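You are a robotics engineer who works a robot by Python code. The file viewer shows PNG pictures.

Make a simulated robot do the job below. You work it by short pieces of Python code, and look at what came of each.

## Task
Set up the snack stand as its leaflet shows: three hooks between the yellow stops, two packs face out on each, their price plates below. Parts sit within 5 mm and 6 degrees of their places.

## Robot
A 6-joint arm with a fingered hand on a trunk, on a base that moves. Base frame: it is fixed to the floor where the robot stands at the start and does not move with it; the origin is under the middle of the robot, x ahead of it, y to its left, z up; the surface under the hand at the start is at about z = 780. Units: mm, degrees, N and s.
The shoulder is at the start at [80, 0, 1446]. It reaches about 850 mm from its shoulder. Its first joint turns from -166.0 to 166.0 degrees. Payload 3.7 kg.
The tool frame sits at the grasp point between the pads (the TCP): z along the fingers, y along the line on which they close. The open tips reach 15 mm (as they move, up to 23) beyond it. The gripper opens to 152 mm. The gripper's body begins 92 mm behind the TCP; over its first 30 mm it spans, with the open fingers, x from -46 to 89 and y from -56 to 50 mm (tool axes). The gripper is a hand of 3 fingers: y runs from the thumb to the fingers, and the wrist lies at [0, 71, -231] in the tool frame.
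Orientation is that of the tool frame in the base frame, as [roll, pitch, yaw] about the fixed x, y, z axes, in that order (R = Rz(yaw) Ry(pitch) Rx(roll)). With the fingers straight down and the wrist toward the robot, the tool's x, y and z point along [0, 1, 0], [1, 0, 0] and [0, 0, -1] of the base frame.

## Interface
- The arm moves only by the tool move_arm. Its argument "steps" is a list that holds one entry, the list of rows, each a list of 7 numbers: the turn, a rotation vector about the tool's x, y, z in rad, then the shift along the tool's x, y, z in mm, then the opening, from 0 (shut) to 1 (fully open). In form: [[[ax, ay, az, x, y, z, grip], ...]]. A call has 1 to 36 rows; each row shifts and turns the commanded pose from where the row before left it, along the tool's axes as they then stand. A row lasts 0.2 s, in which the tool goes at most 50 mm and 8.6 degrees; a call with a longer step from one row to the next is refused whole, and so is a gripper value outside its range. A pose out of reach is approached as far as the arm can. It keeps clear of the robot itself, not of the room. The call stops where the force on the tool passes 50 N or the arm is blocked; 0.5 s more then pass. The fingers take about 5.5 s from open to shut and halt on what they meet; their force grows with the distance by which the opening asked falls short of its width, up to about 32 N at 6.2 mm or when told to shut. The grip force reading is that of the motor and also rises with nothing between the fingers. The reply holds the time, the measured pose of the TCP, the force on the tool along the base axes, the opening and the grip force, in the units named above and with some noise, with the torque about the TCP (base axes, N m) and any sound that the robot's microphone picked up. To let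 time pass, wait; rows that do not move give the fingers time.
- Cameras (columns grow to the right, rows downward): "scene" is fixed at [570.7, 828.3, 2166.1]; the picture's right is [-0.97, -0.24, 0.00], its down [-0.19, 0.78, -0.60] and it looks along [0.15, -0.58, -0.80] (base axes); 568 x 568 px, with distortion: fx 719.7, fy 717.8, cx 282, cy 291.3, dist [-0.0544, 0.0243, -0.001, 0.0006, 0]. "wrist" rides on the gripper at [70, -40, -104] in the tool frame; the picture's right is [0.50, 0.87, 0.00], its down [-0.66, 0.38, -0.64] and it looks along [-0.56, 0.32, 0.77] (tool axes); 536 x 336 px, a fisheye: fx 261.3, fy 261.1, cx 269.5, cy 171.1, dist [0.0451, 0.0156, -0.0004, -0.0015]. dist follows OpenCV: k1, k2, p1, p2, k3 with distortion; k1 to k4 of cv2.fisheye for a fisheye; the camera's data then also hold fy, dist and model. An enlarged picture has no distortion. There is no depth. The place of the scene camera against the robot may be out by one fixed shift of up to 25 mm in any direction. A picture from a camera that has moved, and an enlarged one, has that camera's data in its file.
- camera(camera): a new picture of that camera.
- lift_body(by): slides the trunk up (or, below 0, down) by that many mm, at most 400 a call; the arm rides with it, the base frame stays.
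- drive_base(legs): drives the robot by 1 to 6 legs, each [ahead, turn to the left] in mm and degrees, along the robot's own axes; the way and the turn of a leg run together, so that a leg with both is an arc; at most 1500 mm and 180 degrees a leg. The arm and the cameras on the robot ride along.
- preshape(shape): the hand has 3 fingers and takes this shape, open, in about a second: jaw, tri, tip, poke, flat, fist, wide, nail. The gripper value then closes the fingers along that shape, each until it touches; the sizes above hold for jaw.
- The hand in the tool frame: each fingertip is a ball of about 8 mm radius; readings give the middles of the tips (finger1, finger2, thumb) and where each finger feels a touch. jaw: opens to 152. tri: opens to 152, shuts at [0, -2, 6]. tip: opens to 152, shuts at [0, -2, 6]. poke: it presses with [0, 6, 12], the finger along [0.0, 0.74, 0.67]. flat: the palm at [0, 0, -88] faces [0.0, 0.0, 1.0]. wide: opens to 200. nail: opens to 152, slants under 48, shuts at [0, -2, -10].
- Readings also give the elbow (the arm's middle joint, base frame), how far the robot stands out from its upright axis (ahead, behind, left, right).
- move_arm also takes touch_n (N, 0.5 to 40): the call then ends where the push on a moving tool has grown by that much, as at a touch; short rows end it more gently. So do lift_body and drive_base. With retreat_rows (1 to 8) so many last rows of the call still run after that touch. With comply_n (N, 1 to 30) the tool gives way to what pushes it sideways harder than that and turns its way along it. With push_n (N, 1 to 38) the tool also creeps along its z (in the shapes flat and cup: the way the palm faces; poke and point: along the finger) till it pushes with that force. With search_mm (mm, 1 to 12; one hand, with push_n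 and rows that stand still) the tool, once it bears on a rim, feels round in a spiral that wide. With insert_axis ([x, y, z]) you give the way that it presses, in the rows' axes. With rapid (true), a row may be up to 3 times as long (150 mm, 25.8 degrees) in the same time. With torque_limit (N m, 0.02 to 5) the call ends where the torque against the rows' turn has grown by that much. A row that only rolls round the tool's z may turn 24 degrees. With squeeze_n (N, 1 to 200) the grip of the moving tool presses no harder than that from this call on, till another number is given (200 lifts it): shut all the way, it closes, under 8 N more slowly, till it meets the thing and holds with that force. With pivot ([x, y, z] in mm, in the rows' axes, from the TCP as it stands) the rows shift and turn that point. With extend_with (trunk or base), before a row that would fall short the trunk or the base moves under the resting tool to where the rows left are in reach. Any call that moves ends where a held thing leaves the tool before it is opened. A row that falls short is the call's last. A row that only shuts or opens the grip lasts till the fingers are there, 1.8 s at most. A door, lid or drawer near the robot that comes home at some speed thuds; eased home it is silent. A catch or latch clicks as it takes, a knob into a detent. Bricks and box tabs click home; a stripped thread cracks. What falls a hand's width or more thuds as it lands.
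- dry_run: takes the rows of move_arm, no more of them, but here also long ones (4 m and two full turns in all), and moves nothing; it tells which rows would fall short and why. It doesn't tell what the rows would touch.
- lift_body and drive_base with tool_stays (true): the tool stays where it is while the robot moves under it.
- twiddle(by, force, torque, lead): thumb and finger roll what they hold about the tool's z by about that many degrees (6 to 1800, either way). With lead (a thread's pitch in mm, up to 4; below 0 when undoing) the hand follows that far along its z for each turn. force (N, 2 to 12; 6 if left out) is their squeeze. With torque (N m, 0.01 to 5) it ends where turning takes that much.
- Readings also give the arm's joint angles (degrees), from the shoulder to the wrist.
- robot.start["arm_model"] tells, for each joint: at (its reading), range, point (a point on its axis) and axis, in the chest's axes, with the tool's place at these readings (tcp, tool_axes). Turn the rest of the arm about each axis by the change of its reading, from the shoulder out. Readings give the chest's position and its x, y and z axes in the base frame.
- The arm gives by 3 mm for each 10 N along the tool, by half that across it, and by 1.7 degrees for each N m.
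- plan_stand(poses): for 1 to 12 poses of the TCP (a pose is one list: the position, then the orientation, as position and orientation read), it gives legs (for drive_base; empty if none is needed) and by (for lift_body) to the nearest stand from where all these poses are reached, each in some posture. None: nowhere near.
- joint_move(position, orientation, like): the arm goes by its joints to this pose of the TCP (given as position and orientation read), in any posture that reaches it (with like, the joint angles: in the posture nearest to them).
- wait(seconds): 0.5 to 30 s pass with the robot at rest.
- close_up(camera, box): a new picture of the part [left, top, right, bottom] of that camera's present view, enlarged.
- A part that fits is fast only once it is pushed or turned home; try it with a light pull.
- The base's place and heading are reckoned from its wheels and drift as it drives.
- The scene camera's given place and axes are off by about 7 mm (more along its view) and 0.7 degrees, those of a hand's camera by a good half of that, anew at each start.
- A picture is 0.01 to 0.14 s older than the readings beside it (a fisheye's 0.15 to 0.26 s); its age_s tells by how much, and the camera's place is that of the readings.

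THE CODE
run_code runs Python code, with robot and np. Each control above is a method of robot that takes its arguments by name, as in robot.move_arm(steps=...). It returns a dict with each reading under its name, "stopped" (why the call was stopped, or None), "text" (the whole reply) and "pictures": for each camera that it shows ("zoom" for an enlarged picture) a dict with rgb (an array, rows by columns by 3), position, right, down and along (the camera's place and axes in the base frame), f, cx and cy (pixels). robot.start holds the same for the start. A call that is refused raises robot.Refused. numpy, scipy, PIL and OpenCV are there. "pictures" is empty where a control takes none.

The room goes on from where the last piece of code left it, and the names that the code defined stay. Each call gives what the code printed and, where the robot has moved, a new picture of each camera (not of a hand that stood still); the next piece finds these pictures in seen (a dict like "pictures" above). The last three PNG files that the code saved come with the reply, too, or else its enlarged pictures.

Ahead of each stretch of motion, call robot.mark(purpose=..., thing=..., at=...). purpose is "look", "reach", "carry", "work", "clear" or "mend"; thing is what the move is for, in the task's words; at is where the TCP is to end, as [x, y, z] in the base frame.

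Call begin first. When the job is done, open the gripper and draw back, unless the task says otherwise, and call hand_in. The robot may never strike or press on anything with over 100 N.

Request:
begin()

```text
The code runs in /workdir/runs/start0.
time_s: 0.0
position: [532.2, -67.1, 922.9]
orientation: [180.0, 0.0, 89.9]
force: [-1.1, 0.3, 0.1]
wrist_torque: [0.01, -0.01, -0.04]
grip_width: 152.1
grasp_force: 0.0
shape: jaw
fingertips: [[73.3, 41.6, 5.9], [-73.5, 42.1, 6.1], [-0.5, -83.9, 5.9]]
joint angles: [7.3, 49.9, 0.0, 25.6, -5.2, -115.2, -7.8]
elbow: [361.1, -34.7, 1255.4]
trunk travel left (down, up): [-806.0, 34.0]
robot x, y, heading: [1.3, 0.3, -0.0]
stands out: [658.0, 268.0, 304.0, 304.0]
chest position: [0.8, 0.3, 1447.0]
chest axes: [[1.0, 0.0, 0.0], [0.0, 1.0, 0.0], [0.0, 0.0, 1.0]]
at 0 s; pictures: scene, wrist
```

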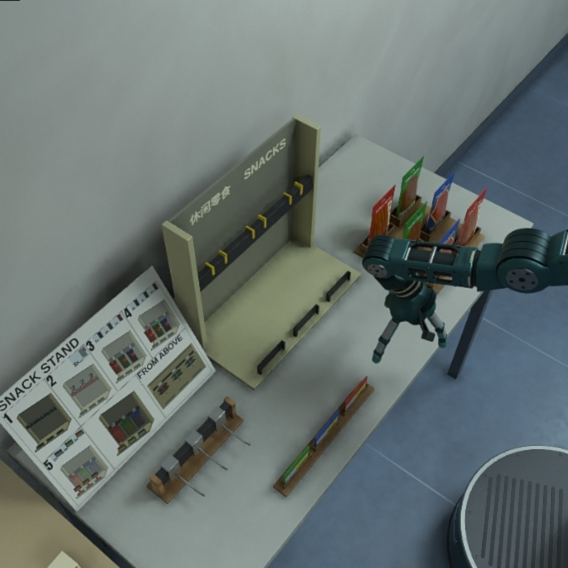

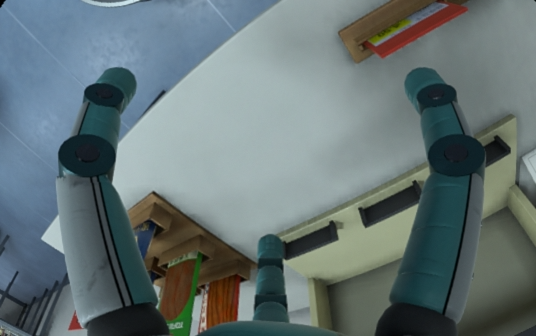

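```python
print(robot.start.keys())
print(robot.start['arm_model'])
for k,p in robot.start['pictures'].items(): print(k,{a:b for a,b in p.items() if a!='rgb'})
from PIL import Image
def zoom(cam,box,name=None):
    r=robot.close_up(camera=cam,box=box)
    p=r['pictures']['zoom']
    print({a:b for a,b in p.items() if a!='rgb'},p['rgb'].shape)
    if name: Image.fromarray(p['rgb']).save(name)
    return p
z1=zoom('scene',[0,260,230,510],'a.png')
z2=zoom('scene',[140,100,370,400],'b.png')
z3=zoom('scene',[130,370,390,520],'c.png')
```

```text
dict_keys(['stopped', 'text', 'time_s', 'position', 'orientation', 'force', 'wrist_torque', 'grip_width', 'grasp_force', 'shape', 'fingertips', 'joint angles', 'elbow', 'trunk travel left (down, up)', 'robot x, y, heading', 'stands out', 'chest position', 'chest axes', 'pictures', 'arm_model'])
{'at': [7.33, 49.89, 0.0, 25.6, -5.2, -115.17, -7.85], 'range': [[-164.0, 164.0], [-66.0, 124.0], [0.0, 0.0], [2.0, 147.0], [-164.0, 164.0], [-115.0, 55.0], [-172.0, 172.0]], 'point': [[79.9, 0.0, 98.3], [79.9, 0.0, 0.1], [157.6, -10.0, -65.9], [361.2, -36.1, -193.0], [432.9, -45.4, -247.9], [603.8, -67.3, -292.5], [558.8, -67.4, -346.1]], 'axis': [[0.0, 0.0, -1.0], [-0.1276, -0.9918, 0.0], [0.0, 0.0, 0.0], [-0.1276, -0.9918, 0.0], [0.9602, -0.1235, -0.2506], [-0.1045, -0.9906, 0.0878], [-0.6428, 0.0, -0.766]], 'slides': [False, False, False, False, False, False, False], 'tcp': [533.1, -67.4, -523.1], 'tool_axes': [[0.0, 1.0, 0.0], [1.0, 0.0, 0.0], [0.0, 0.0, -1.0]]}
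scene {'position': array([ 570.7,  828.3, 2166.1]), 'right': array([-0.9701, -0.2427,  0.    ]), 'down': array([-0.1945,  0.7774, -0.5981]), 'along': array([ 0.1452, -0.5803, -0.8014]), 'f': 719.7, 'cx': 282.0, 'cy': 291.3, 'fy': 717.8, 'dist': array([-0.0544,  0.0243, -0.001 ,  0.0006,  0.    ]), 'model': 'radial', 'age_s': 0.077}
wrist {'position': array([ 492.8,    1.1, 1027.4]), 'right': array([ 0.8656,  0.5007, -0.0017]), 'down': array([ 0.385 , -0.6635,  0.6415]), 'along': array([ 0.3202, -0.5559, -0.767 ]), 'f': 261.3, 'cx': 269.5, 'cy': 171.1, 'fy': 261.1, 'dist': array([ 0.0451,  0.0156, -0.0004, -0.0015]), 'model': 'fisheye', 'age_s': 0.232}
{'position': array([ 570.7,  828.3, 2166.1]), 'right': array([-0.9701, -0.2427,  0.    ]), 'down': array([-0.1945,  0.7774, -0.5981]), 'along': array([ 0.1452, -0.5803, -0.8014]), 'f': 1609.9, 'cx': 662.0, 'cy': 70.4, 'age_s': 0.077} (568, 568, 3)
{'position': array([ 570.7,  828.3, 2166.1]), 'right': array([-0.9701, -0.2427,  0.    ]), 'down': array([-0.1945,  0.7774, -0.5981]), 'along': array([ 0.1452, -0.5803, -0.8014]), 'f': 1352.5, 'cx': 335.1, 'cy': 362.2, 'age_s': 0.077} (568, 568, 3)
{'position': array([ 570.7,  828.3, 2166.1]), 'right': array([-0.9701, -0.2427,  0.    ]), 'down': array([-0.1945,  0.7774, -0.5981]), 'along': array([ 0.1452, -0.5803, -0.8014]), 'f': 1559.8, 'cx': 332.4, 'cy': -52.4, 'age_s': 0.077} (568, 568, 3)
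at 0 s; pictures: a.png, b.png, c.png
```

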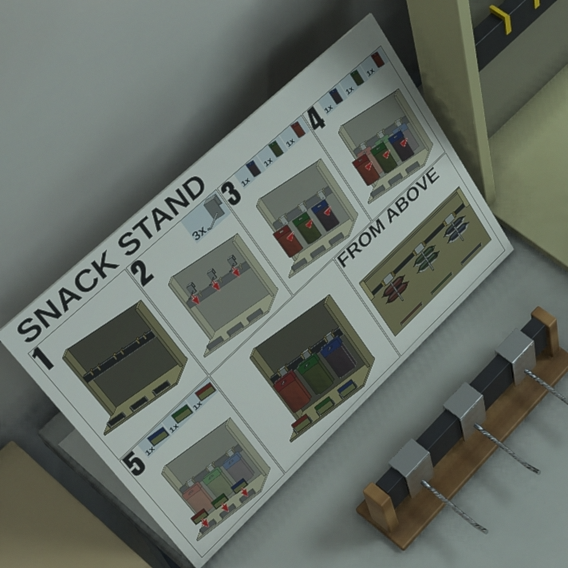

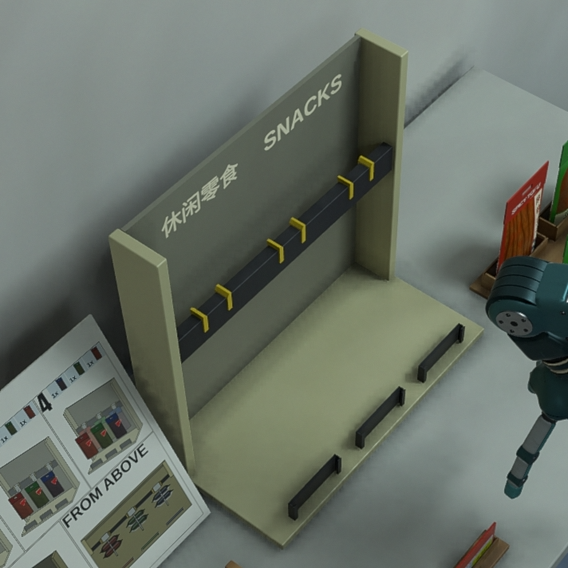

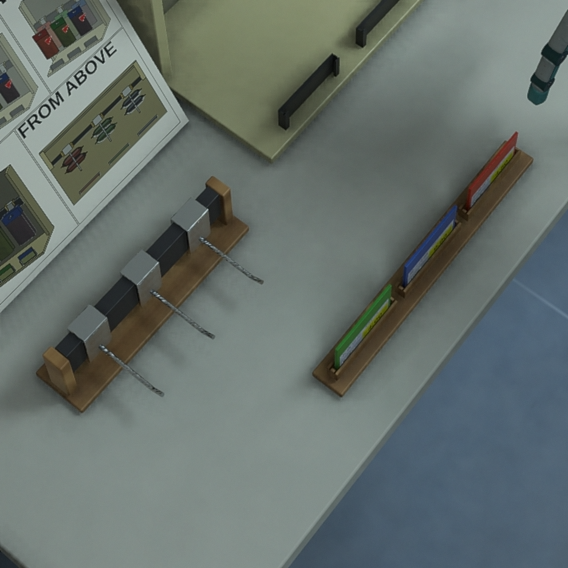

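```python
z1=zoom('scene',[50,340,145,435],'a.png')
z2=zoom('scene',[90,275,185,370],'b.png')
z3=zoom('scene',[85,370,180,465],'c.png')
```

```text
{'position': array([ 570.7,  828.3, 2166.1]), 'right': array([-0.9701, -0.2427,  0.    ]), 'down': array([-0.1945,  0.7774, -0.5981]), 'along': array([ 0.1452, -0.5803, -0.8014]), 'f': 4231.0, 'cx': 1375.4, 'cy': -287.5, 'age_s': 0.077} (568, 568, 3)
{'position': array([ 570.7,  828.3, 2166.1]), 'right': array([-0.9701, -0.2427,  0.    ]), 'down': array([-0.1945,  0.7774, -0.5981]), 'along': array([ 0.1452, -0.5803, -0.8014]), 'f': 4264.1, 'cx': 1143.3, 'cy': 97.5, 'age_s': 0.077} (568, 568, 3)
{'position': array([ 570.7,  828.3, 2166.1]), 'right': array([-0.9701, -0.2427,  0.    ]), 'down': array([-0.1945,  0.7774, -0.5981]), 'along': array([ 0.1452, -0.5803, -0.8014]), 'f': 4234.7, 'cx': 1169.2, 'cy': -465.4, 'age_s': 0.077} (568, 568, 3)
at 0 s; pictures: a.png, b.png, c.png
```

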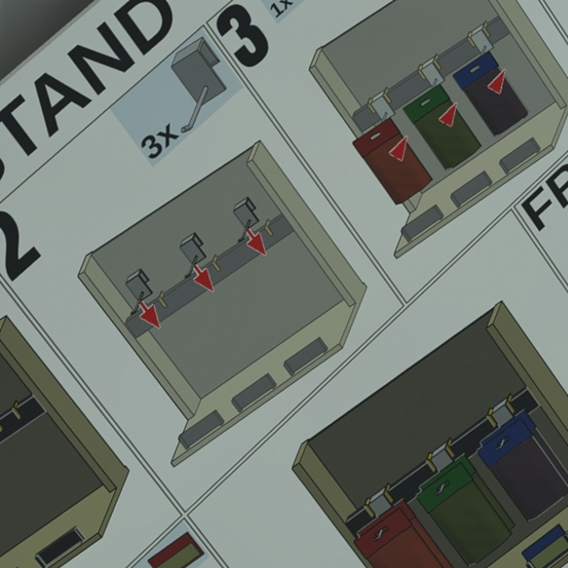

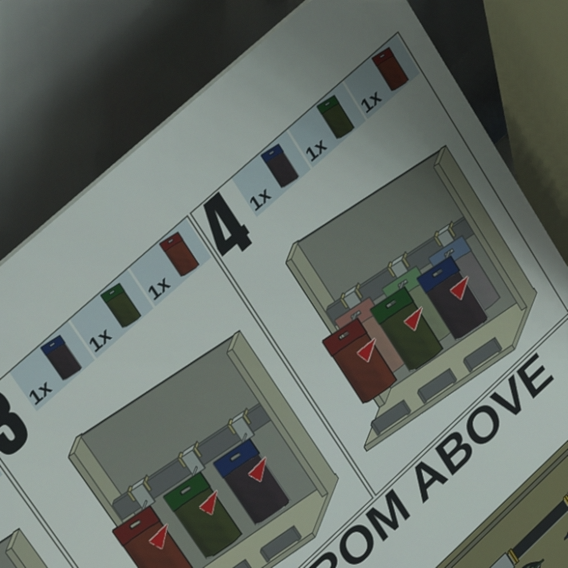

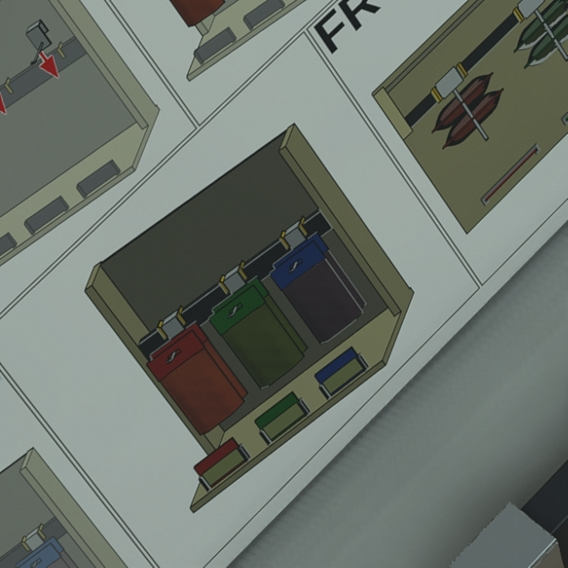

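```python
z1=zoom('scene',[35,420,130,515],'a.png')
z2=zoom('scene',[125,325,220,420],'b.png')
z3=zoom('scene',[345,140,505,300],'c.png')
```

```text
{'position': array([ 570.7,  828.3, 2166.1]), 'right': array([-0.9701, -0.2427,  0.    ]), 'down': array([-0.1945,  0.7774, -0.5981]), 'along': array([ 0.1452, -0.5803, -0.8014]), 'f': 4195.0, 'cx': 1458.0, 'cy': -756.1, 'age_s': 0.077} (568, 568, 3)
{'position': array([ 570.7,  828.3, 2166.1]), 'right': array([-0.9701, -0.2427,  0.    ]), 'down': array([-0.1945,  0.7774, -0.5981]), 'along': array([ 0.1452, -0.5803, -0.8014]), 'f': 4264.1, 'cx': 935.2, 'cy': -200.6, 'age_s': 0.077} (568, 568, 3)
{'position': array([ 570.7,  828.3, 2166.1]), 'right': array([-0.9701, -0.2427,  0.    ]), 'down': array([-0.1945,  0.7774, -0.5981]), 'along': array([ 0.1452, -0.5803, -0.8014]), 'f': 2532.9, 'cx': -222.0, 'cy': 536.9, 'age_s': 0.077} (568, 568, 3)
at 0 s; pictures: a.png, b.png, c.png
```

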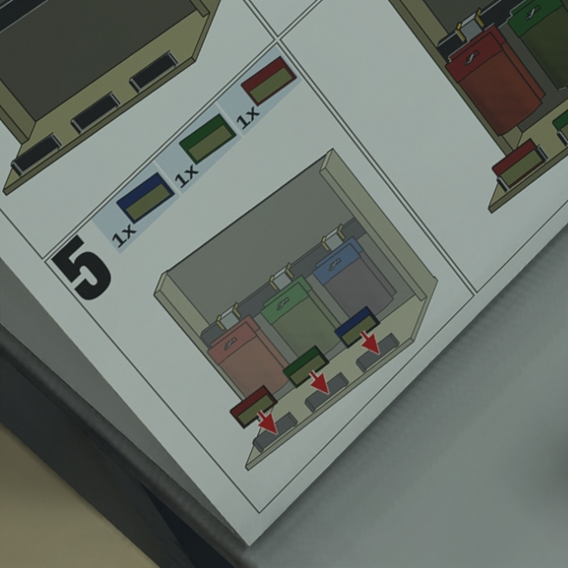

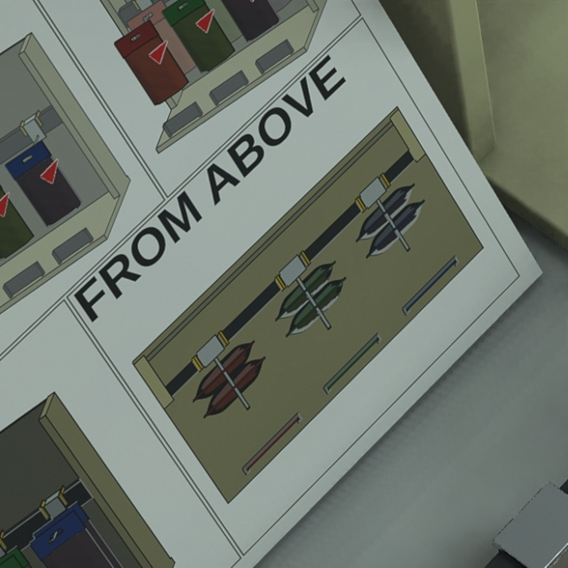

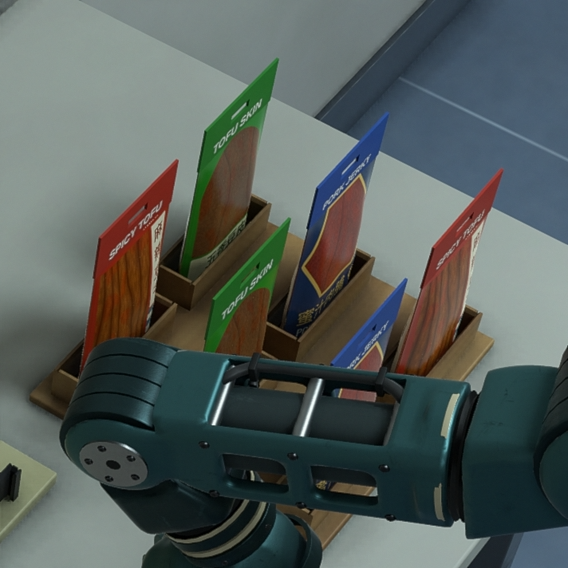

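```python
import cv2
from scipy.spatial.transform import Rotation as Rot
from scipy.optimize import least_squares
from PIL import ImageDraw
np.set_printoptions(precision=2,suppress=True,linewidth=160)
def KD(p):
    K=np.array([[p['f'],0,p['cx']],[0,p.get('fy',p['f']),p['cy']],[0,0,1.]])
    return K,p.get('dist',None),p.get('model',None)
def CR(p): return np.array([p['right'],p['down'],p['along']]).T
def ray(p,uv):
    K,D,m=KD(p); uv=np.array(uv,float).reshape(-1,1,2)
    if m=='fisheye': n=cv2.fisheye.undistortPoints(uv,K,np.array(D,float).reshape(4,1))
    elif m is not None: n=cv2.undistortPoints(uv,K,np.array(D,float))
    else: n=cv2.undistortPoints(uv,K,None)
    n=n.reshape(-1,2); d=np.c_[n,np.ones(len(n))]@CR(p).T
    d/=np.linalg.norm(d,axis=1)[:,None]
    return d[0] if len(d)==1 else d
def onz(p,uv,z):
    d=ray(p,uv); o=np.array(p['position'])
    return o+d*(z-o[2])/d[2]
def onplane(p,uv,pt,n):
    d=ray(p,uv); o=np.array(p['position'])
    return o+d*np.dot(np.array(pt)-o,n)/np.dot(d,n)
def proj(p,P):
    K,D,m=KD(p); P=np.atleast_2d(np.array(P,float)); c=(P-p['position'])@CR(p)
    if m=='fisheye':
        r=np.hypot(c[:,0],c[:,1]); th=np.arctan2(r,c[:,2]); td=th*(1+D[0]*th**2+D[1]*th**4+D[2]*th**6+D[3]*th**8)
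        uv=np.c_[K[0,0]*td*c[:,0]/r+K[0,2],K[1,1]*td*c[:,1]/r+K[1,2]]
    else:
        uv=cv2.projectPoints(c.reshape(-1,1,3),np.zeros(3),np.zeros(3),K,None if D is None else np.array(D,float))[0].reshape(-1,2)
    return uv[0] if len(uv)==1 else uv
def tri(obs):
    A=np.zeros((3,3));b=np.zeros(3);L=[]
    for p,uv in obs:
        d=ray(p,uv);o=np.array(p['position']);M=np.eye(3)-np.outer(d,d);A+=M;b+=M@o;L.append((M,o))
    X=np.linalg.solve(A,b)
    return X,[round(float(np.linalg.norm(M@(X-o))),1) for M,o in L]
def zoom(cam,box,name=None,grid=False):
    r=robot.close_up(camera=cam,box=[int(round(b)) for b in box])
    p=r['pictures']['zoom']
    if name: Image.fromarray(p['rgb']).save(name)
    return p
S0=robot.start['pictures']['scene'];W0=robot.start['pictures']['wrist']
zs=zoom('scene',[140,100,370,400]); zh=zoom('scene',[130,370,390,520]); zp=zoom('scene',[345,140,505,300])
for n,p,uv,z in [('stand FL',zs,(283,546),792),('stand FR',zs,(484,329),792),('hook rack1',zh,(80,410),788),('hook rack2',zh,(249,227),788),('hook rack3',zh,(37,373),788),
  ('pl1',zh,(341,394),786),('pl2',zh,(533,156),786),('pl3',zh,(313,373),786),('pack1',zp,(30,395),786),('pack2',zp,(493,340),786),('tab',S0,(533,223),780),('tab',S0,(358,136),780),('tab',S0,(262,567),780),('tab',S0,(10,452),780)]:
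    print(n,onz(p,uv,z))
Image.fromarray(W0['rgb']).resize((1072,672),Image.LANCZOS).save('a.png')
zh1=zoom('scene',[140,420,235,515],'b.png');zh2=zoom('scene',[175,385,270,480],'c.png')
```

```text
stand FL [813.77 103.94 792.  ]
stand FR [ 646.11 -265.26  792.  ]
hook rack1 [915.   390.99 788.  ]
hook rack2 [816.78 178.99 788.  ]
hook rack3 [964.87 367.77 788.  ]
pl1 [690.16 318.65 786.  ]
pl2 [562.01  33.34 786.  ]
pl3 [719.83 305.66 786.  ]
pack1 [ 677.78 -336.32  786.  ]
pack2 [ 363.16 -468.32  786.  ]
tab [ 241.87 -549.53  780.  ]
tab [ 745.5  -770.05  780.  ]
tab [700.97 463.1  780.  ]
tab [1268.82  367.47  780.  ]
at 0 s; pictures: a.png, b.png, c.png
```

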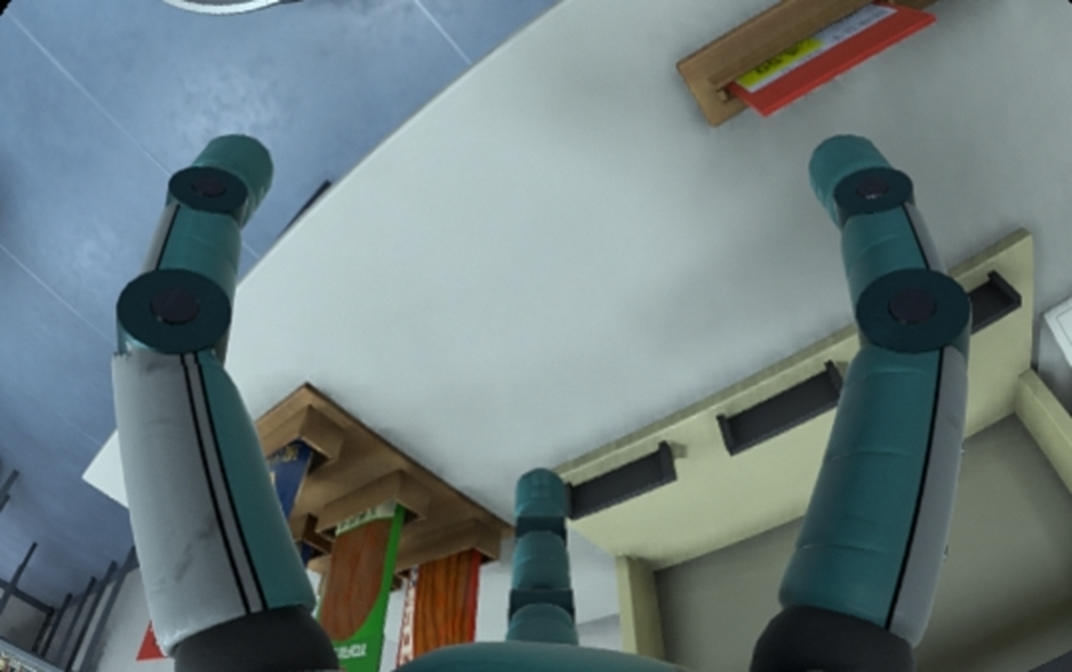

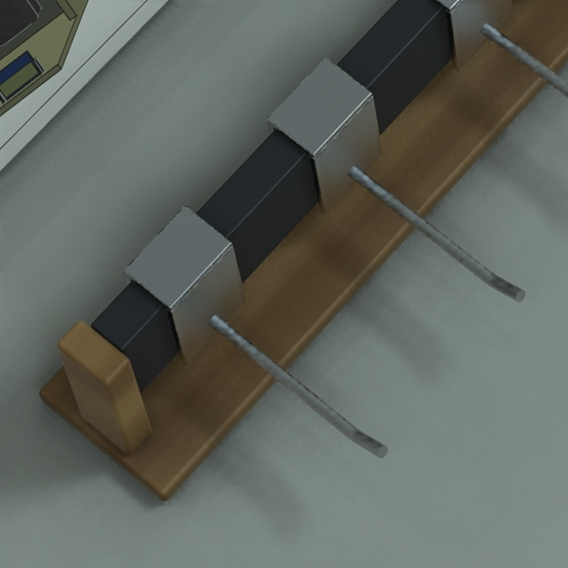

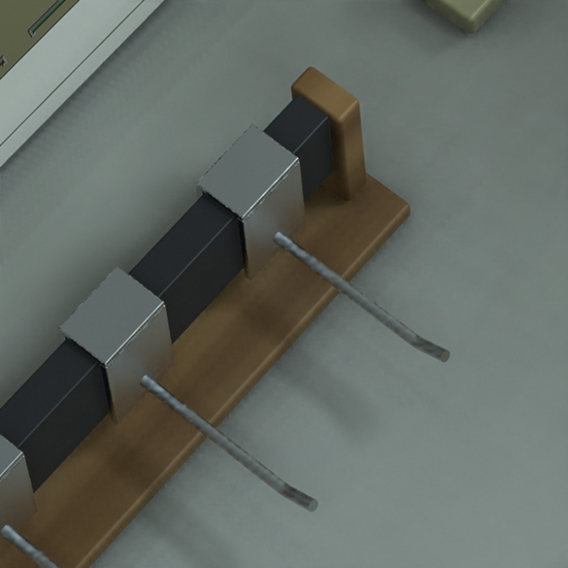

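```python
zb1=zoom('scene',[180,215,275,310],'a.png');zb2=zoom('scene',[235,160,330,255],'b.png');zb3=zoom('scene',[235,300,330,395],'c.png')
```

```text
at 0 s; pictures: a.png, b.png, c.png
```

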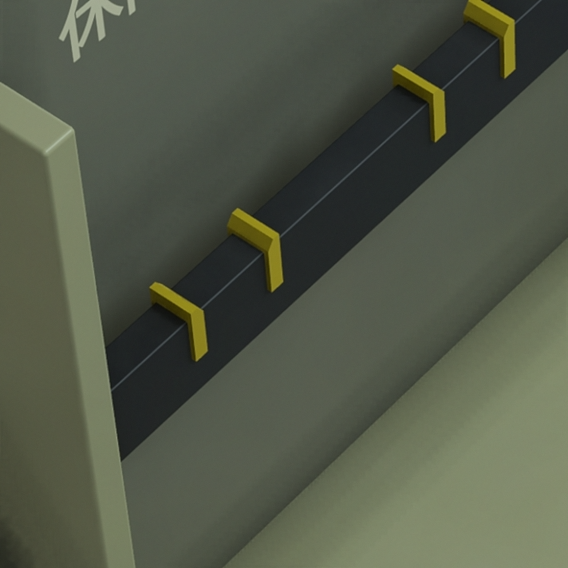

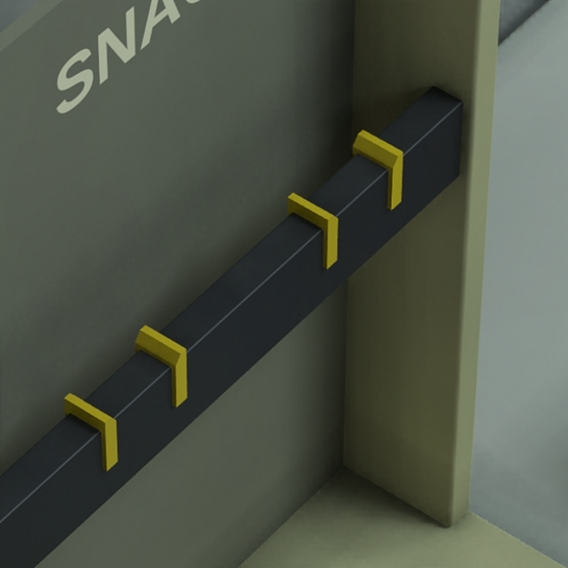

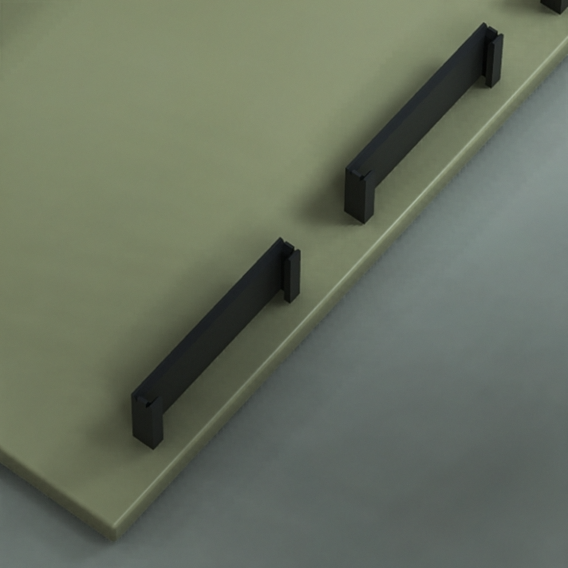

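```python
zq1=zoom('scene',[265,410,360,505],'a.png');zq2=zoom('scene',[300,360,395,455],'b.png');zg=zoom('scene',[362,275,457,370],'c.png')
```

```text
at 0 s; pictures: a.png, b.png, c.png
```

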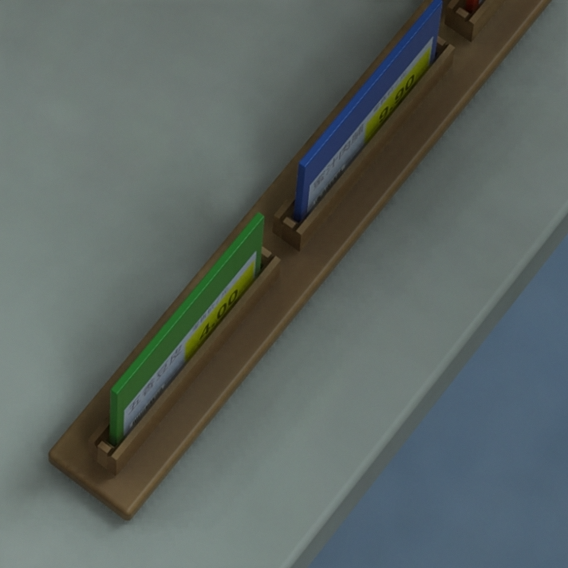

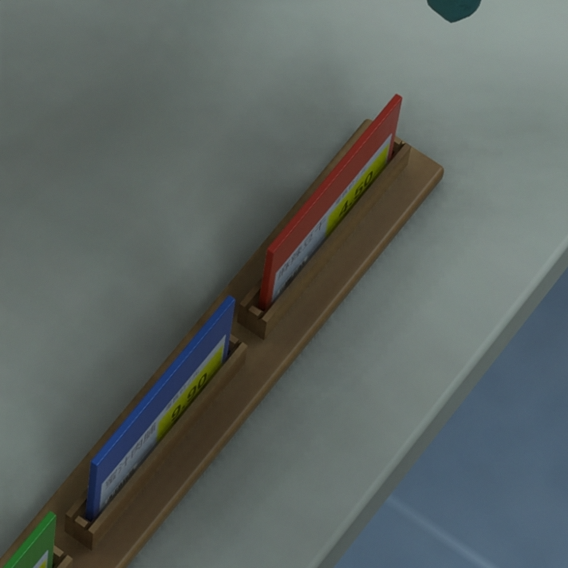

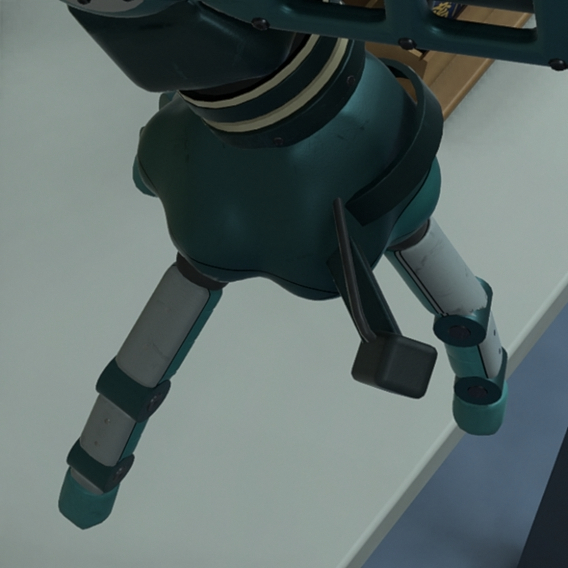

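```python
zw1=zoom('wrist',[330,0,480,90],'a.png');zw2=zoom('wrist',[265,165,440,275],'b.png');zb4=zoom('scene',[280,230,375,325],'c.png')
```

```text
at 0 s; pictures: a.png, b.png, c.png
```

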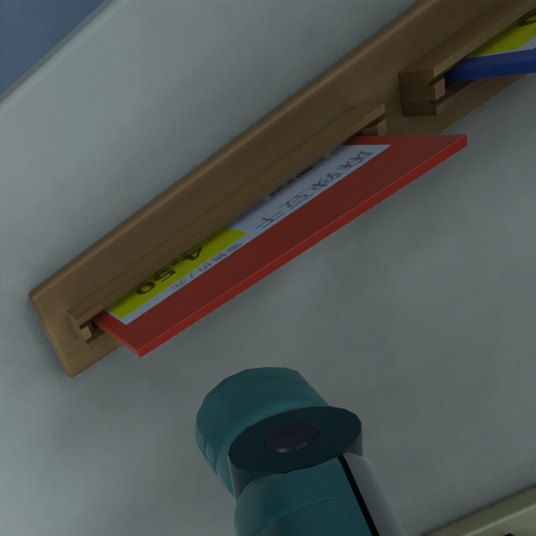

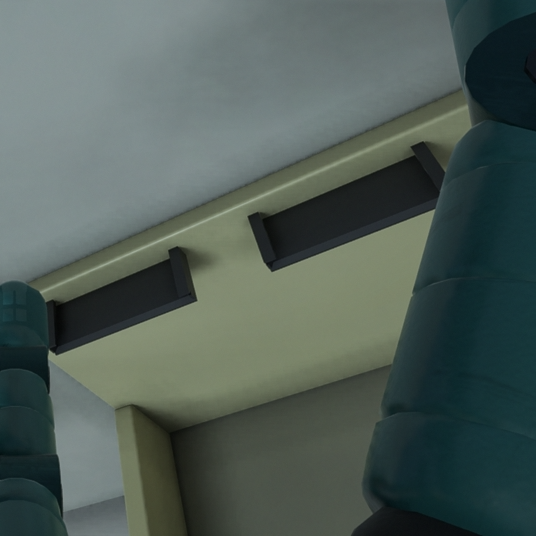

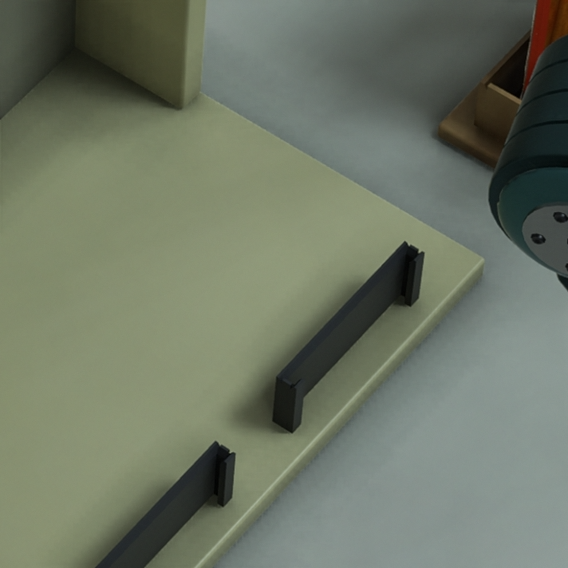

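```python
def RR(o): return Rot.from_euler('xyz',o,degrees=True).as_matrix()
st=robot.start
R0=RR(st['orientation']);P0=np.array(st['position'])
tips=P0+np.array(st['fingertips'])@R0.T
print(proj(zg,tips),proj(zg,W0['position']))
print(proj(W0,tips)*2)
pairs={'plrackFR':((zq2,(443,168)),(zw1,(29,294))),'plrackBR':((zq2,(367,120)),(zw1,(71,376))),'red top R':((zq2,(399,96)),(zw1,(139,352))),'red top L':((zq2,(271,251)),(zw1,(466,141))),
'standFL':((zb3,(114,528)),(W0,(1029/2,234/2))),'post':((zb4,(182,109)),(zw2,(133,405))),'holder':((zb4,(293,432)),(zw2,(179,247))),'holder2':((zb4,(224,506)),(zw2,(260,212))),'backcorner':((zb4,(76,49)),(zw2,(171,433))),'packrack':((zb4,(440,126)),(W0,(518/2,527/2)))}
for k,o in pairs.items(): print(k,*tri(o))
```

```text
[[ 92.39 407.45]
 [158.14  78.75]
 [480.59 309.2 ]] [379.78 261.68]
[[845.49 161.95]
 [538.02 488.68]
 [234.73 164.49]]
plrackFR [570.17   1.68 737.55] [10.8, 10.8]
plrackBR [602.75 -10.13 748.31] [14.0, 14.0]
red top R [592.06  11.39 806.77] [13.7, 13.7]
red top L [624.85  92.07 815.2 ] [12.3, 12.3]
standFL [825.72  80.66 775.12] [14.0, 14.0]
post [ 776.62 -315.24  808.16] [12.2, 12.2]
holder [ 701.94 -175.3   800.87] [16.0, 16.0]
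holder2 [ 723.97 -139.65  793.41] [16.4, 16.4]
backcorner [ 828.06 -339.75  804.41] [12.1, 12.1]
packrack [ 670.95 -327.31  807.26] [8.4, 8.4]
at 0 s; pictures: none, as the robot has not moved
```

```python
zt1=zoom('scene',[145,200,240,295],'a.png');zt2=zoom('scene',[255,105,350,200],'b.png');zt3=zoom('scene',[175,305,270,400],'c.png')
```

```text
at 0 s; pictures: a.png, b.png, c.png
```

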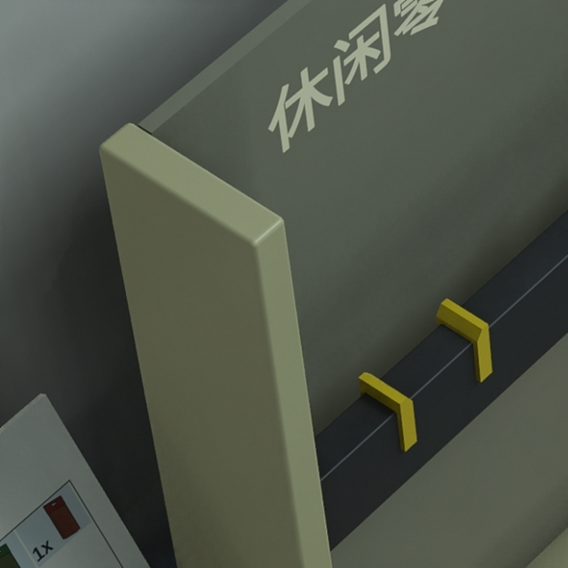

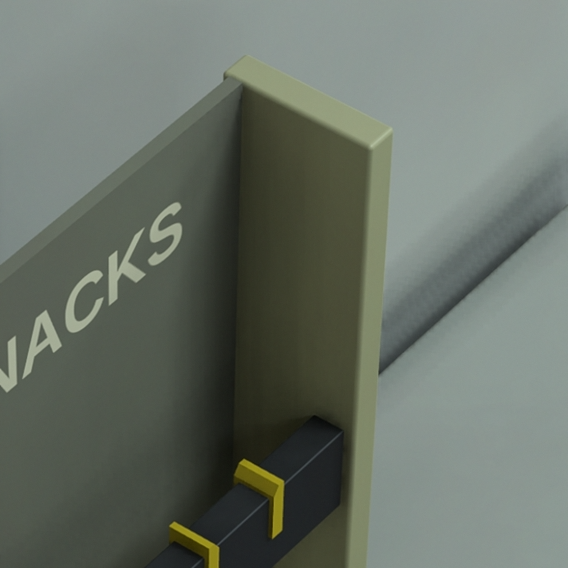

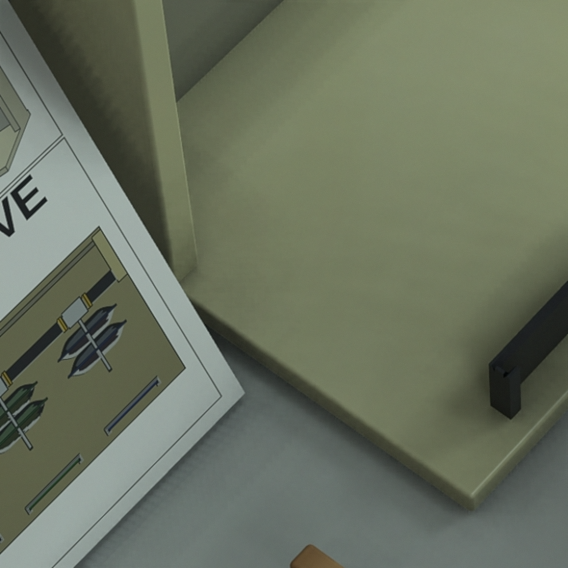

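```python
PAR={}  # name:(prior,sigma)
def par(**kw):
    for k,v in kw.items(): PAR[k]=v if isinstance(v,tuple) else (v,100.)
par(sdx=(0,15),sdy=(0,15),sdz=(0,15),srx=(0,.6),sry=(0,.6),srz=(0,.6),wdx=(0,2.5),wdy=(0,2.5),wdz=(0,3),wrx=(0,.35),wry=(0,.35),wrz=(0,.35))
par(sx=735,sy=-100,syaw=-24.4,zb=(792,4),W=203,tw=18,uw=150,ub=230,up=220,zt=1180,uf=165,bd=20,zbar=1040,bh=40,pit=120,sg=22,sh=5,hw=47,uh0=10,uh1=22,hh=30)
par(hx=880,hy=260,hyaw=-24.4,hz=860,hp=70,sw=15,sd=26,sl=45,rz=28,rl=80,rtz=20,rbl=68,rbz=28,hrz=(788,4),hrL=117,hrf=-20,hrb=35)
par(qx=640,qy=150,qyaw=-24.4,qz=(786,4),qL=156,qD=16,qp=100,qw=45,qt=835)
class D(dict):
    __getattr__=dict.__getitem__
def fr(x,y,yaw,u,v,z):
    a=np.radians(yaw);return np.array([x+u*np.cos(a)-v*np.sin(a),y+u*np.sin(a)+v*np.cos(a),z])
def ev(e,q):
    env=dict(q);env.update(S=lambda u,v,z:fr(q['sx'],q['sy'],q['syaw'],u,v,z),H=lambda u,v,z:fr(q['hx'],q['hy'],q['hyaw'],u,v,z),Q=lambda u,v,z:fr(q['qx'],q['qy'],q['qyaw'],u,v,z),K=lambda u,v,z:fr(q['kx'],q['ky'],q['kyaw'],u,v,z),A=lambda *a:np.array(a,float),np=np)
    return eval(e,env)
def is_scene(p): return p['position'][2]>2000
def cor(p,q=None):
    q=q or M; c='s' if is_scene(p) else 'w'
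    Rc=CR(p); U,_,Vt=np.linalg.svd(Rc); Rc=U@Vt
    Rn=Rc@Rot.from_rotvec(np.radians([q[c+'rx'],q[c+'ry'],q[c+'rz']])).as_matrix()
    pos=np.array(p['position'])+Rc@np.array([q[c+'dx'],q[c+'dy'],q[c+'dz']])
    g=p.get('grp')
    if g is not None and g+'x' in q:
        Rg=Rot.from_euler('z',q[g+'r'],degrees=True).as_matrix(); c0=np.array([800,0,0.])
        pos=Rg@(pos-c0)+c0+np.array([q[g+'x'],q[g+'y'],0]);Rn=Rg@Rn
    o=dict(p);o.update(position=pos,right=Rn[:,0],down=Rn[:,1],along=Rn[:,2]);return o
OBS=[]
def ob(p,uv,e,s=1.5): OBS.append((p,np.array(uv,float),e,s))
def fit(verbose=True,thr=2.0):
    global M,SIG
    names=list(PAR);x0=np.array([M.get(n,PAR[n][0]) for n in names],float)
    pr=np.array([PAR[n][0] for n in names]);sg=np.array([PAR[n][1] for n in names])
    code=compile('['+','.join(o[2] for o in OBS)+']','e','eval')
    def res(x):
        q=dict(zip(names,x));cache={};r=[]
        for (p,uv,e,s),X in zip(OBS,ev(code,q)):
            if p is None: r.append(np.atleast_1d((X-uv)/s));continue
            if id(p) not in cache: cache[id(p)]=cor(p,q)
            r.append((proj(cache[id(p)],X)-uv)/s)
        res.r=r
        return np.concatenate(r+[(x-pr)/sg])
    s=least_squares(res,x0,loss='soft_l1',f_scale=2.,x_scale='jac')
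    M=D(zip(names,s.x));SIG=dict(zip(names,np.sqrt(np.diag(np.linalg.inv(s.jac.T@s.jac)))))
    res(s.x)
    if verbose: print(', '.join(f'{n}={M[n]:.2f}±{SIG[n]:.1f}' for n in names))
    for i,(o,r) in enumerate(zip(OBS,res.r)):
        if np.linalg.norm(r)>thr: print('  res',i,o[2],o[1],r*o[3])
    print('cost',s.cost,len(OBS))
M=D()
ob(zg,(88,498),'A(%f,%f,%f)'%tuple(tips[0]),5);ob(zg,(478,408),'A(%f,%f,%f)'%tuple(tips[2]),5);ob(zg,(157,172),'A(%f,%f,%f)'%tuple(tips[1]),6)
ob(zb3,(114,530),'S(0,W,zb)',2);ob(zb4,(485,260),'S(0,-W,zb)',2);ob(W0,(514.5,117),'S(0,W,zb)',1)
ob(zb4,(182,110),'S(uw,-W+tw,zb)',2);ob(zw2,(133,405),'S(uw,-W+tw,zb)',2);ob(zb4,(202,94),'S(uw,-W,zb)',2);ob(zw2,(115,410),'S(uw,-W,zb)',2)
ob(zb4,(76,49),'S(up,-W+tw,zb)',2);ob(zw2,(171,433),'S(up,-W+tw,zb)',2);ob(zt3,(198,266),'S(uw,W-tw,zb)',3)
ob(W0,(514.5,184),'S(uw,W-tw,zb)',2);ob(W0,(507.5,206),'S(up,W-tw,zb)',1)
ob(zt1,(256,244),'S(uw,W,zt)',2);ob(zt1,(284,220),'S(uw,W-tw,zt)',2);ob(zt1,(100,146),'S(ub,W,zt)',2);ob(zt1,(129,122),'S(ub,W-tw,zt)',2)
ob(zt2,(372,149),'S(uw,-W+tw,zt)',2);ob(zt2,(394,129),'S(uw,-W,zt)',2);ob(zt2,(247,53),'S(ub,-W,zt)',2);ob(zt2,(224,73),'S(ub,-W+tw,zt)',2)
ob(zb2,(463,101),'S(uf,-W+tw,zbar)');ob(zb2,(434,85),'S(uf+bd,-W+tw,zbar)');ob(zb2,(460,174),'S(uf,-W+tw,zbar-bh)')
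par(vv1=170,vv2=170,vv3=170)
ob(zb1,(112,390),'S(uf,vv1,zbar)');ob(zb1,(106,347),'S(uf+bd,vv2,zbar)');ob(zb1,(122,461),'S(uf,vv3,zbar-bh)')
# stop tops (middle of the front top edge)
par(sfu=(3,2))
for p,uv,e in [(zb1,(197,313),'pit+sg'),(zb1,(276,237),'pit-sg'),(zb1,(438,92),'sg'),(zb1,(511,23),'-sg'),(zb2,(111,421),'sg'),(zb2,(182,352),'-sg'),(zb2,(332,219),'-pit+sg'),(zb2,(399,155),'-pit-sg')]: ob(p,uv,f'S(uf-sfu,{e},zbar+sh)',3)
# holders
ob(zb3,(153,449),'S(uh0,pit+hw,zb)');ob(zb3,(134,436),'S(uh1,pit+hw,zb)');ob(zb3,(131,395),'S(uh1,pit+hw,zb+hh)');ob(zb3,(281,237),'S(uh1,pit-hw,zb+hh)');ob(zb3,(301,250),'S(uh0,pit-hw,zb+hh)');ob(zb3,(299,294),'S(uh0,pit-hw,zb)')
ob(zb3,(364,224),'S(uh0,hw,zb)');ob(zb3,(345,211),'S(uh1,hw,zb)');ob(zb3,(346,167),'S(uh1,hw,zb+hh)');ob(zb3,(484,22),'S(uh1,-hw,zb+hh)');ob(zb3,(504,35),'S(uh0,-hw,zb+hh)');ob(zb3,(499,80),'S(uh0,-hw,zb)')
ob(zb4,(292,433),'S(uh0,-pit+hw,zb)');ob(zb4,(274,421),'S(uh1,-pit+hw,zb)');ob(zb4,(277,375),'S(uh1,-pit+hw,zb+hh)');ob(zb4,(405,241),'S(uh1,-pit-hw,zb+hh)');ob(zb4,(424,253),'S(uh0,-pit-hw,zb+hh)');ob(zb4,(418,299),'S(uh0,-pit-hw,zb)')
ob(zw2,(179,246),'S(uh0,-pit+hw,zb)');ob(zw2,(248,216),'S(uh0,-hw,zb)');ob(zw2,(423,141),'S(uh0,hw,zb)');ob(W0,(498,135),'S(uh0,pit+hw,zb)',1)
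ob(zw2,(192,293),'S(uh0,-pit+hw,zb+hh)',2);ob(zw2,(197,301),'S(uh1,-pit+hw,zb+hh)',2);ob(zw2,(271,272),'S(uh1,-hw,zb+hh)',2)
# plates
ob(zq2,(445,168),'Q(-qD,-qL,qz)',2);ob(zw1,(28,294),'Q(-qD,-qL,qz)',2);ob(zq2,(367,118),'Q(qD,-qL,qz)',2);ob(zw1,(71,378),'Q(qD,-qL,qz)',2);ob(zq1,(128,516),'Q(-qD,qL,qz)',2);ob(zq1,(47,455),'Q(qD,qL,qz)',2)
par(qru=(0,2),qrv=(0,2),qbu=(0,2),qbv=(0,2),qgu=(0,2),qgv=(0,2))
ob(zq2,(399,96),'Q(qru,qrv-qp-qw,qt)');ob(zw1,(139,353),'Q(qru,qrv-qp-qw,qt)');ob(zq2,(271,251),'Q(qru,qrv-qp+qw,qt)');ob(zw1,(467,141),'Q(qru,qrv-qp+qw,qt)')
ob(zq2,(232,298),'Q(qbu,qbv-qw,qt)');ob(zq2,(94,463),'Q(qbu,qbv+qw,qt)');ob(zq1,(261,214),'Q(qgu,qgv+qp-qw,qt)');ob(zq1,(114,391),'Q(qgu,qgv+qp+qw,qt)')
# hooks: origin at the front top edge of the middle saddle
par(h0v=(0,2),h2v=(0,2))
for p,v,c in [(zh1,'hp+h0v',[(171,309),(232,244),(186,207),(124,272),(185,365),(215,320),(383,452)]),(zh1,'0',[(313,156),(372,94),(327,58),(268,121),(323,213),(354,171),(520,296)]),(zh2,'-hp+h2v',[(242,219),(298,160),(253,125),(198,184),(248,279),(279,237),(445,356)])]:
    for uv,e in zip(c,[f'H(0,{v}+sw,hz)',f'H(0,{v}-sw,hz)',f'H(sd,{v}-sw,hz)',f'H(sd,{v}+sw,hz)',f'H(0,{v}+sw,hz-sl)',f'H(0,{v},hz-rz)',f'H(-rl,{v},hz-rtz)']): ob(p,uv,e,2)
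ob(zh1,(356,433),'H(-rbl,hp+h0v,hz-rbz)',4);ob(zh1,(492,279),'H(-rbl,0,hz-rbz)',4);ob(zh2,(418,342),'H(-rbl,-hp+h2v,hz-rbz)',4)
ob(zh1,(164,497),'H(hrf,hrL,hrz)',2);ob(zh1,(39,394),'H(hrb,hrL,hrz)',2);ob(zh2,(411,206),'H(hrf,-hrL,hrz)',2)
fit()
```

```text
sdx=4.51±5.2, sdy=-9.78±4.5, sdz=-0.83±11.0, srx=0.75±0.2, sry=-0.18±0.2, srz=-0.84±0.2, wdx=-0.40±1.4, wdy=-1.73±1.4, wdz=-0.89±2.3, wrx=0.04±0.2, wry=-0.18±0.3, wrz=0.17±0.3, sx=738.27±2.0, sy=-121.06±2.2, syaw=-23.40±0.3, zb=791.12±2.4, W=207.78±1.6, tw=13.31±0.5, uw=147.11±1.3, ub=213.77±1.8, up=204.42±1.9, zt=1175.97±2.7, uf=152.43±1.4, bd=14.21±0.6, zbar=1036.27±2.3, bh=38.90±0.9, pit=129.11±1.0, sg=20.91±0.5, sh=6.88±0.9, hw=44.14±0.4, uh0=10.11±0.6, uh1=19.57±0.6, hh=30.20±0.5, hx=885.89±3.2, hy=248.64±3.8, hyaw=-23.33±0.3, hz=852.85±4.2, hp=69.38±1.5, sw=14.79±0.2, sd=20.96±0.4, sl=45.11±1.2, rz=36.29±1.1, rl=77.12±0.9, rtz=31.19±1.6, rbl=64.55±1.3, rbz=35.42±2.9, hrz=788.02±4.0, hrL=118.54±1.0, hrf=-18.97±0.9, hrb=39.46±1.1, qx=643.85±1.7, qy=136.66±2.2, qyaw=-23.49±0.3, qz=786.47±2.4, qL=158.57±1.2, qD=17.65±0.3, qp=104.17±1.6, qw=40.39±0.4, qt=839.65±2.1, vv1=189.42±1.6, vv2=176.84±1.5, vv3=189.58±1.6, sfu=3.25±0.7, qru=0.36±0.5, qrv=-0.03±1.5, qbu=0.06±0.6, qbv=0.15±0.6, qgu=0.07±0.6, qgv=-0.03±1.5, h0v=0.06±1.4, h2v=0.06±1.4
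  res 13 S(uw,W-tw,zb) [514.5 184. ] [-5.39  3.27]
cost 24.1854462074421 103
at 0 s; pictures: none, as the robot has not moved
```

```python
OBS.pop(13)
acc=None
for i in range(6):
    zl=zoom('scene',[135,330,215,410]); acc=zl['rgb'].astype(float) if acc is None else acc+zl['rgb']
img=(acc/6).astype(np.uint8)
z2=zoom('scene',[125,325,220,420])
src=np.array([proj(zl,z2['position']+1000*ray(z2,uv)) for uv in [(133,361),(397,107),(483,248),(229,502)]],np.float32)
k=3
dst=np.array([[0,0],[416,0],[416,214],[0,214]],np.float32)*k+30
Hm=cv2.getPerspectiveTransform(src,dst)
out=cv2.warpPerspective(img,Hm,(416*k+60,214*k+60),flags=cv2.INTER_CUBIC)
out=np.clip(out*1.7,0,255).astype(np.uint8)
Image.fromarray(out).save('a.png')
zp1=zoom('scene',[355,150,450,245],'b.png');zp2=zoom('scene',[405,165,500,260],'c.png')
```

```text
at 0 s; pictures: a.png, b.png, c.png
```

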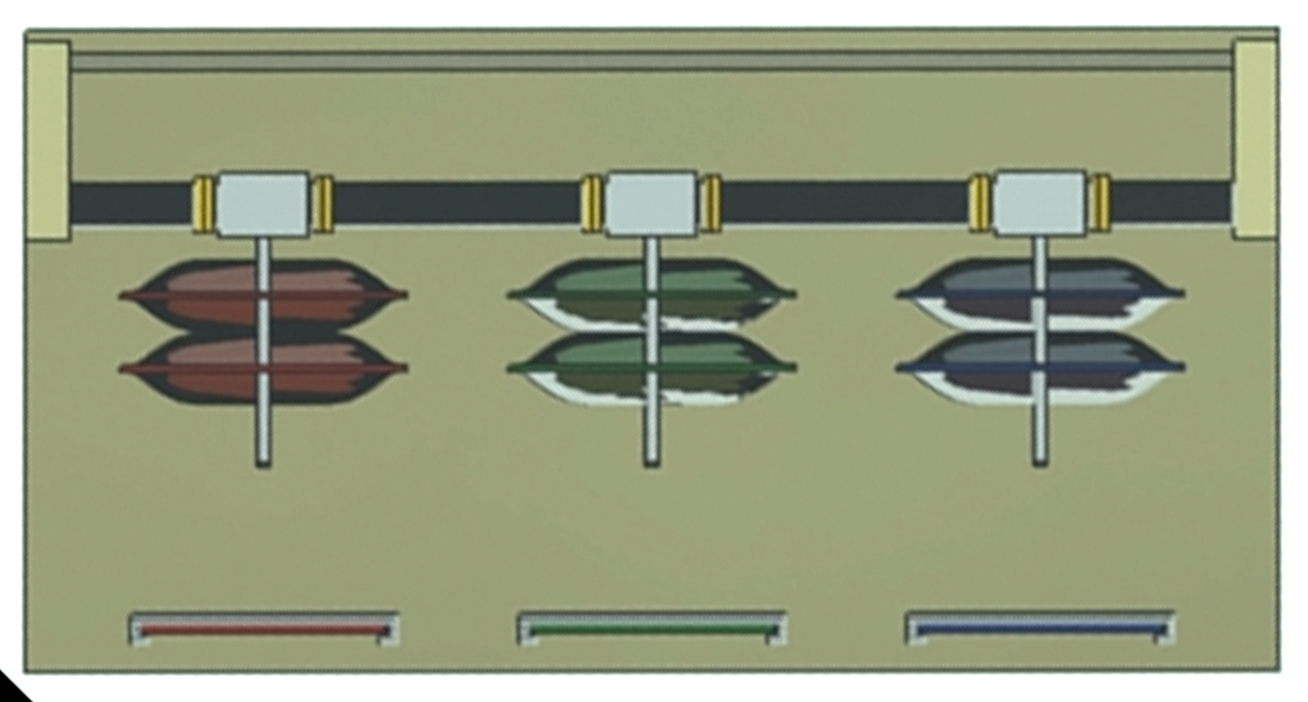

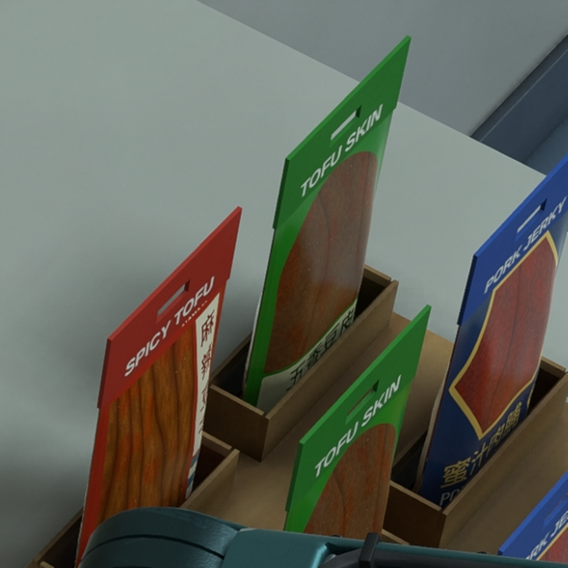

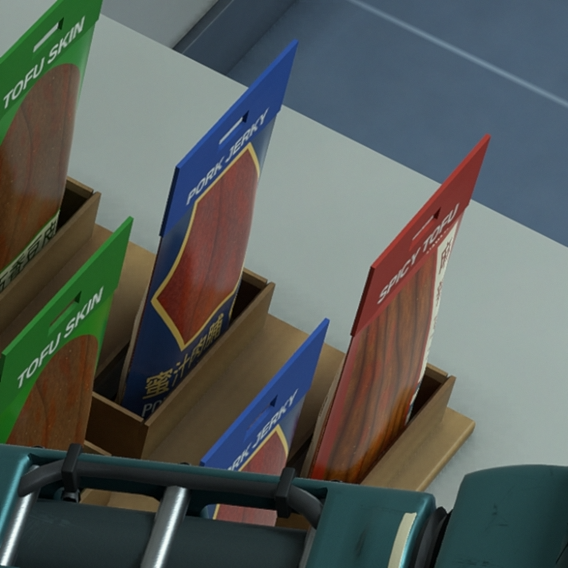

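```python
fit(False)
zbz=zoom('scene',[428,428,568,568],'a.png');zoom('scene',[440,190,568,330],'b.png')
Sc=cor(S0)
ya=np.radians(M.syaw);U=np.array([np.cos(ya),np.sin(ya),0]);V=np.array([-np.sin(ya),np.cos(ya),0]);Z=np.array([0,0,1.])
def uvz(P): P=np.array(P);return np.array([P@U,P@V,P@Z]).T
for z in (200,300,400,500):
    print(z,[ (onz(Sc,uv,z)[:2].round(0),round(np.linalg.norm(onz(Sc,uv,z)[:2]))) for uv in [(461,530),(535,447),(480,472),(567,450),(470,567)]])
for uv in [(533,223),(358,136),(262,567),(10,452)]: print(uvz(onz(Sc,uv,780)))
print('leg',uvz(onz(Sc,(453,377),0)))
def Sp(u,v,z): return fr(M.sx,M.sy,M.syaw,u,v,z)
def Hp(u,v,z): return fr(M.hx,M.hy,M.hyaw,u,v,z)
def Qp(u,v,z): return fr(M.qx,M.qy,M.qyaw,u,v,z)
def eul(R): return Rot.from_matrix(R).as_euler('xyz',degrees=True)
def rx(a): return Rot.from_euler('x',a,degrees=True).as_matrix()
def ry(a): return Rot.from_euler('y',a,degrees=True).as_matrix()
def rz(a): return Rot.from_euler('z',a,degrees=True).as_matrix()
RH=np.array([-U,V,-Z]).T; RP=np.array([-V,-U,-Z]).T
def pose(P,R): return [float(x) for x in list(P)+list(eul(R))]
hp_=[pose(Hp(-25,v,823),RH) for v in(-70,70)]+[pose(Sp(124,v,z),RH) for v in(-130,130) for z in (1009,1070)]
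r=robot.plan_stand(poses=hp_);print(r['text'])
zpc=cor(zp)
for uv in [(177,160),(99,238),(277,59),(205,130),(388,113),(317,187),(502,169),(433,246),(406,279),(290,218),(214,298)]: print(uvz(onz(zpc,uv,965)))
print([uvz(onz(zpc,uv,786)) for uv in [(30,395),(493,340)]])
```

```text
cost 20.181482539489608 102
200 [(array([249.,  35.]), 251), (array([  62., -273.]), 280), (array([ 215., -151.]), 263), (array([ -32., -287.]), 289), (array([214., 131.]), 251)]
300 [(array([265.,  75.]), 276), (array([  88., -218.]), 235), (array([ 233., -102.]), 254), (array([  -2., -231.]), 231), (array([232., 166.]), 285)]
400 [(array([281., 115.]), 304), (array([ 113., -162.]), 198), (array([251., -53.]), 256), (array([  29., -175.]), 177), (array([250., 201.]), 320)]
500 [(array([298., 155.]), 335), (array([ 139., -107.]), 175), (array([269.,  -4.]), 269), (array([  59., -119.]), 133), (array([268., 236.]), 357)]
[ 469.75 -460.29  780.  ]
[1031.22 -456.31  780.  ]
[470.36 676.7  780.  ]
[1031.99  823.61  780.  ]
leg [ 512.07 -412.87    0.  ]
legs: [[0.0, 23.2], [571.2, 0.0], [0.0, -8.2]]
by: 0.0
[ 750.27 -175.61  965.  ]
[750.73 -81.4  965.  ]
[ 750.18 -304.97  965.  ]
[ 751.16 -212.35  965.  ]
[ 661.35 -305.7   965.  ]
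[ 662.47 -212.68  965.  ]
[ 573.2  -305.97  965.  ]
[ 574.09 -213.05  965.  ]
[ 573.14 -175.72  965.  ]
[ 661.49 -176.24  965.  ]
[662.26 -83.08 965.  ]
[array([784.25, -76.5 , 786.  ]), array([ 548.24, -332.68,  786.  ])]
at 0 s; pictures: scene, wrist, a.png, b.png
```

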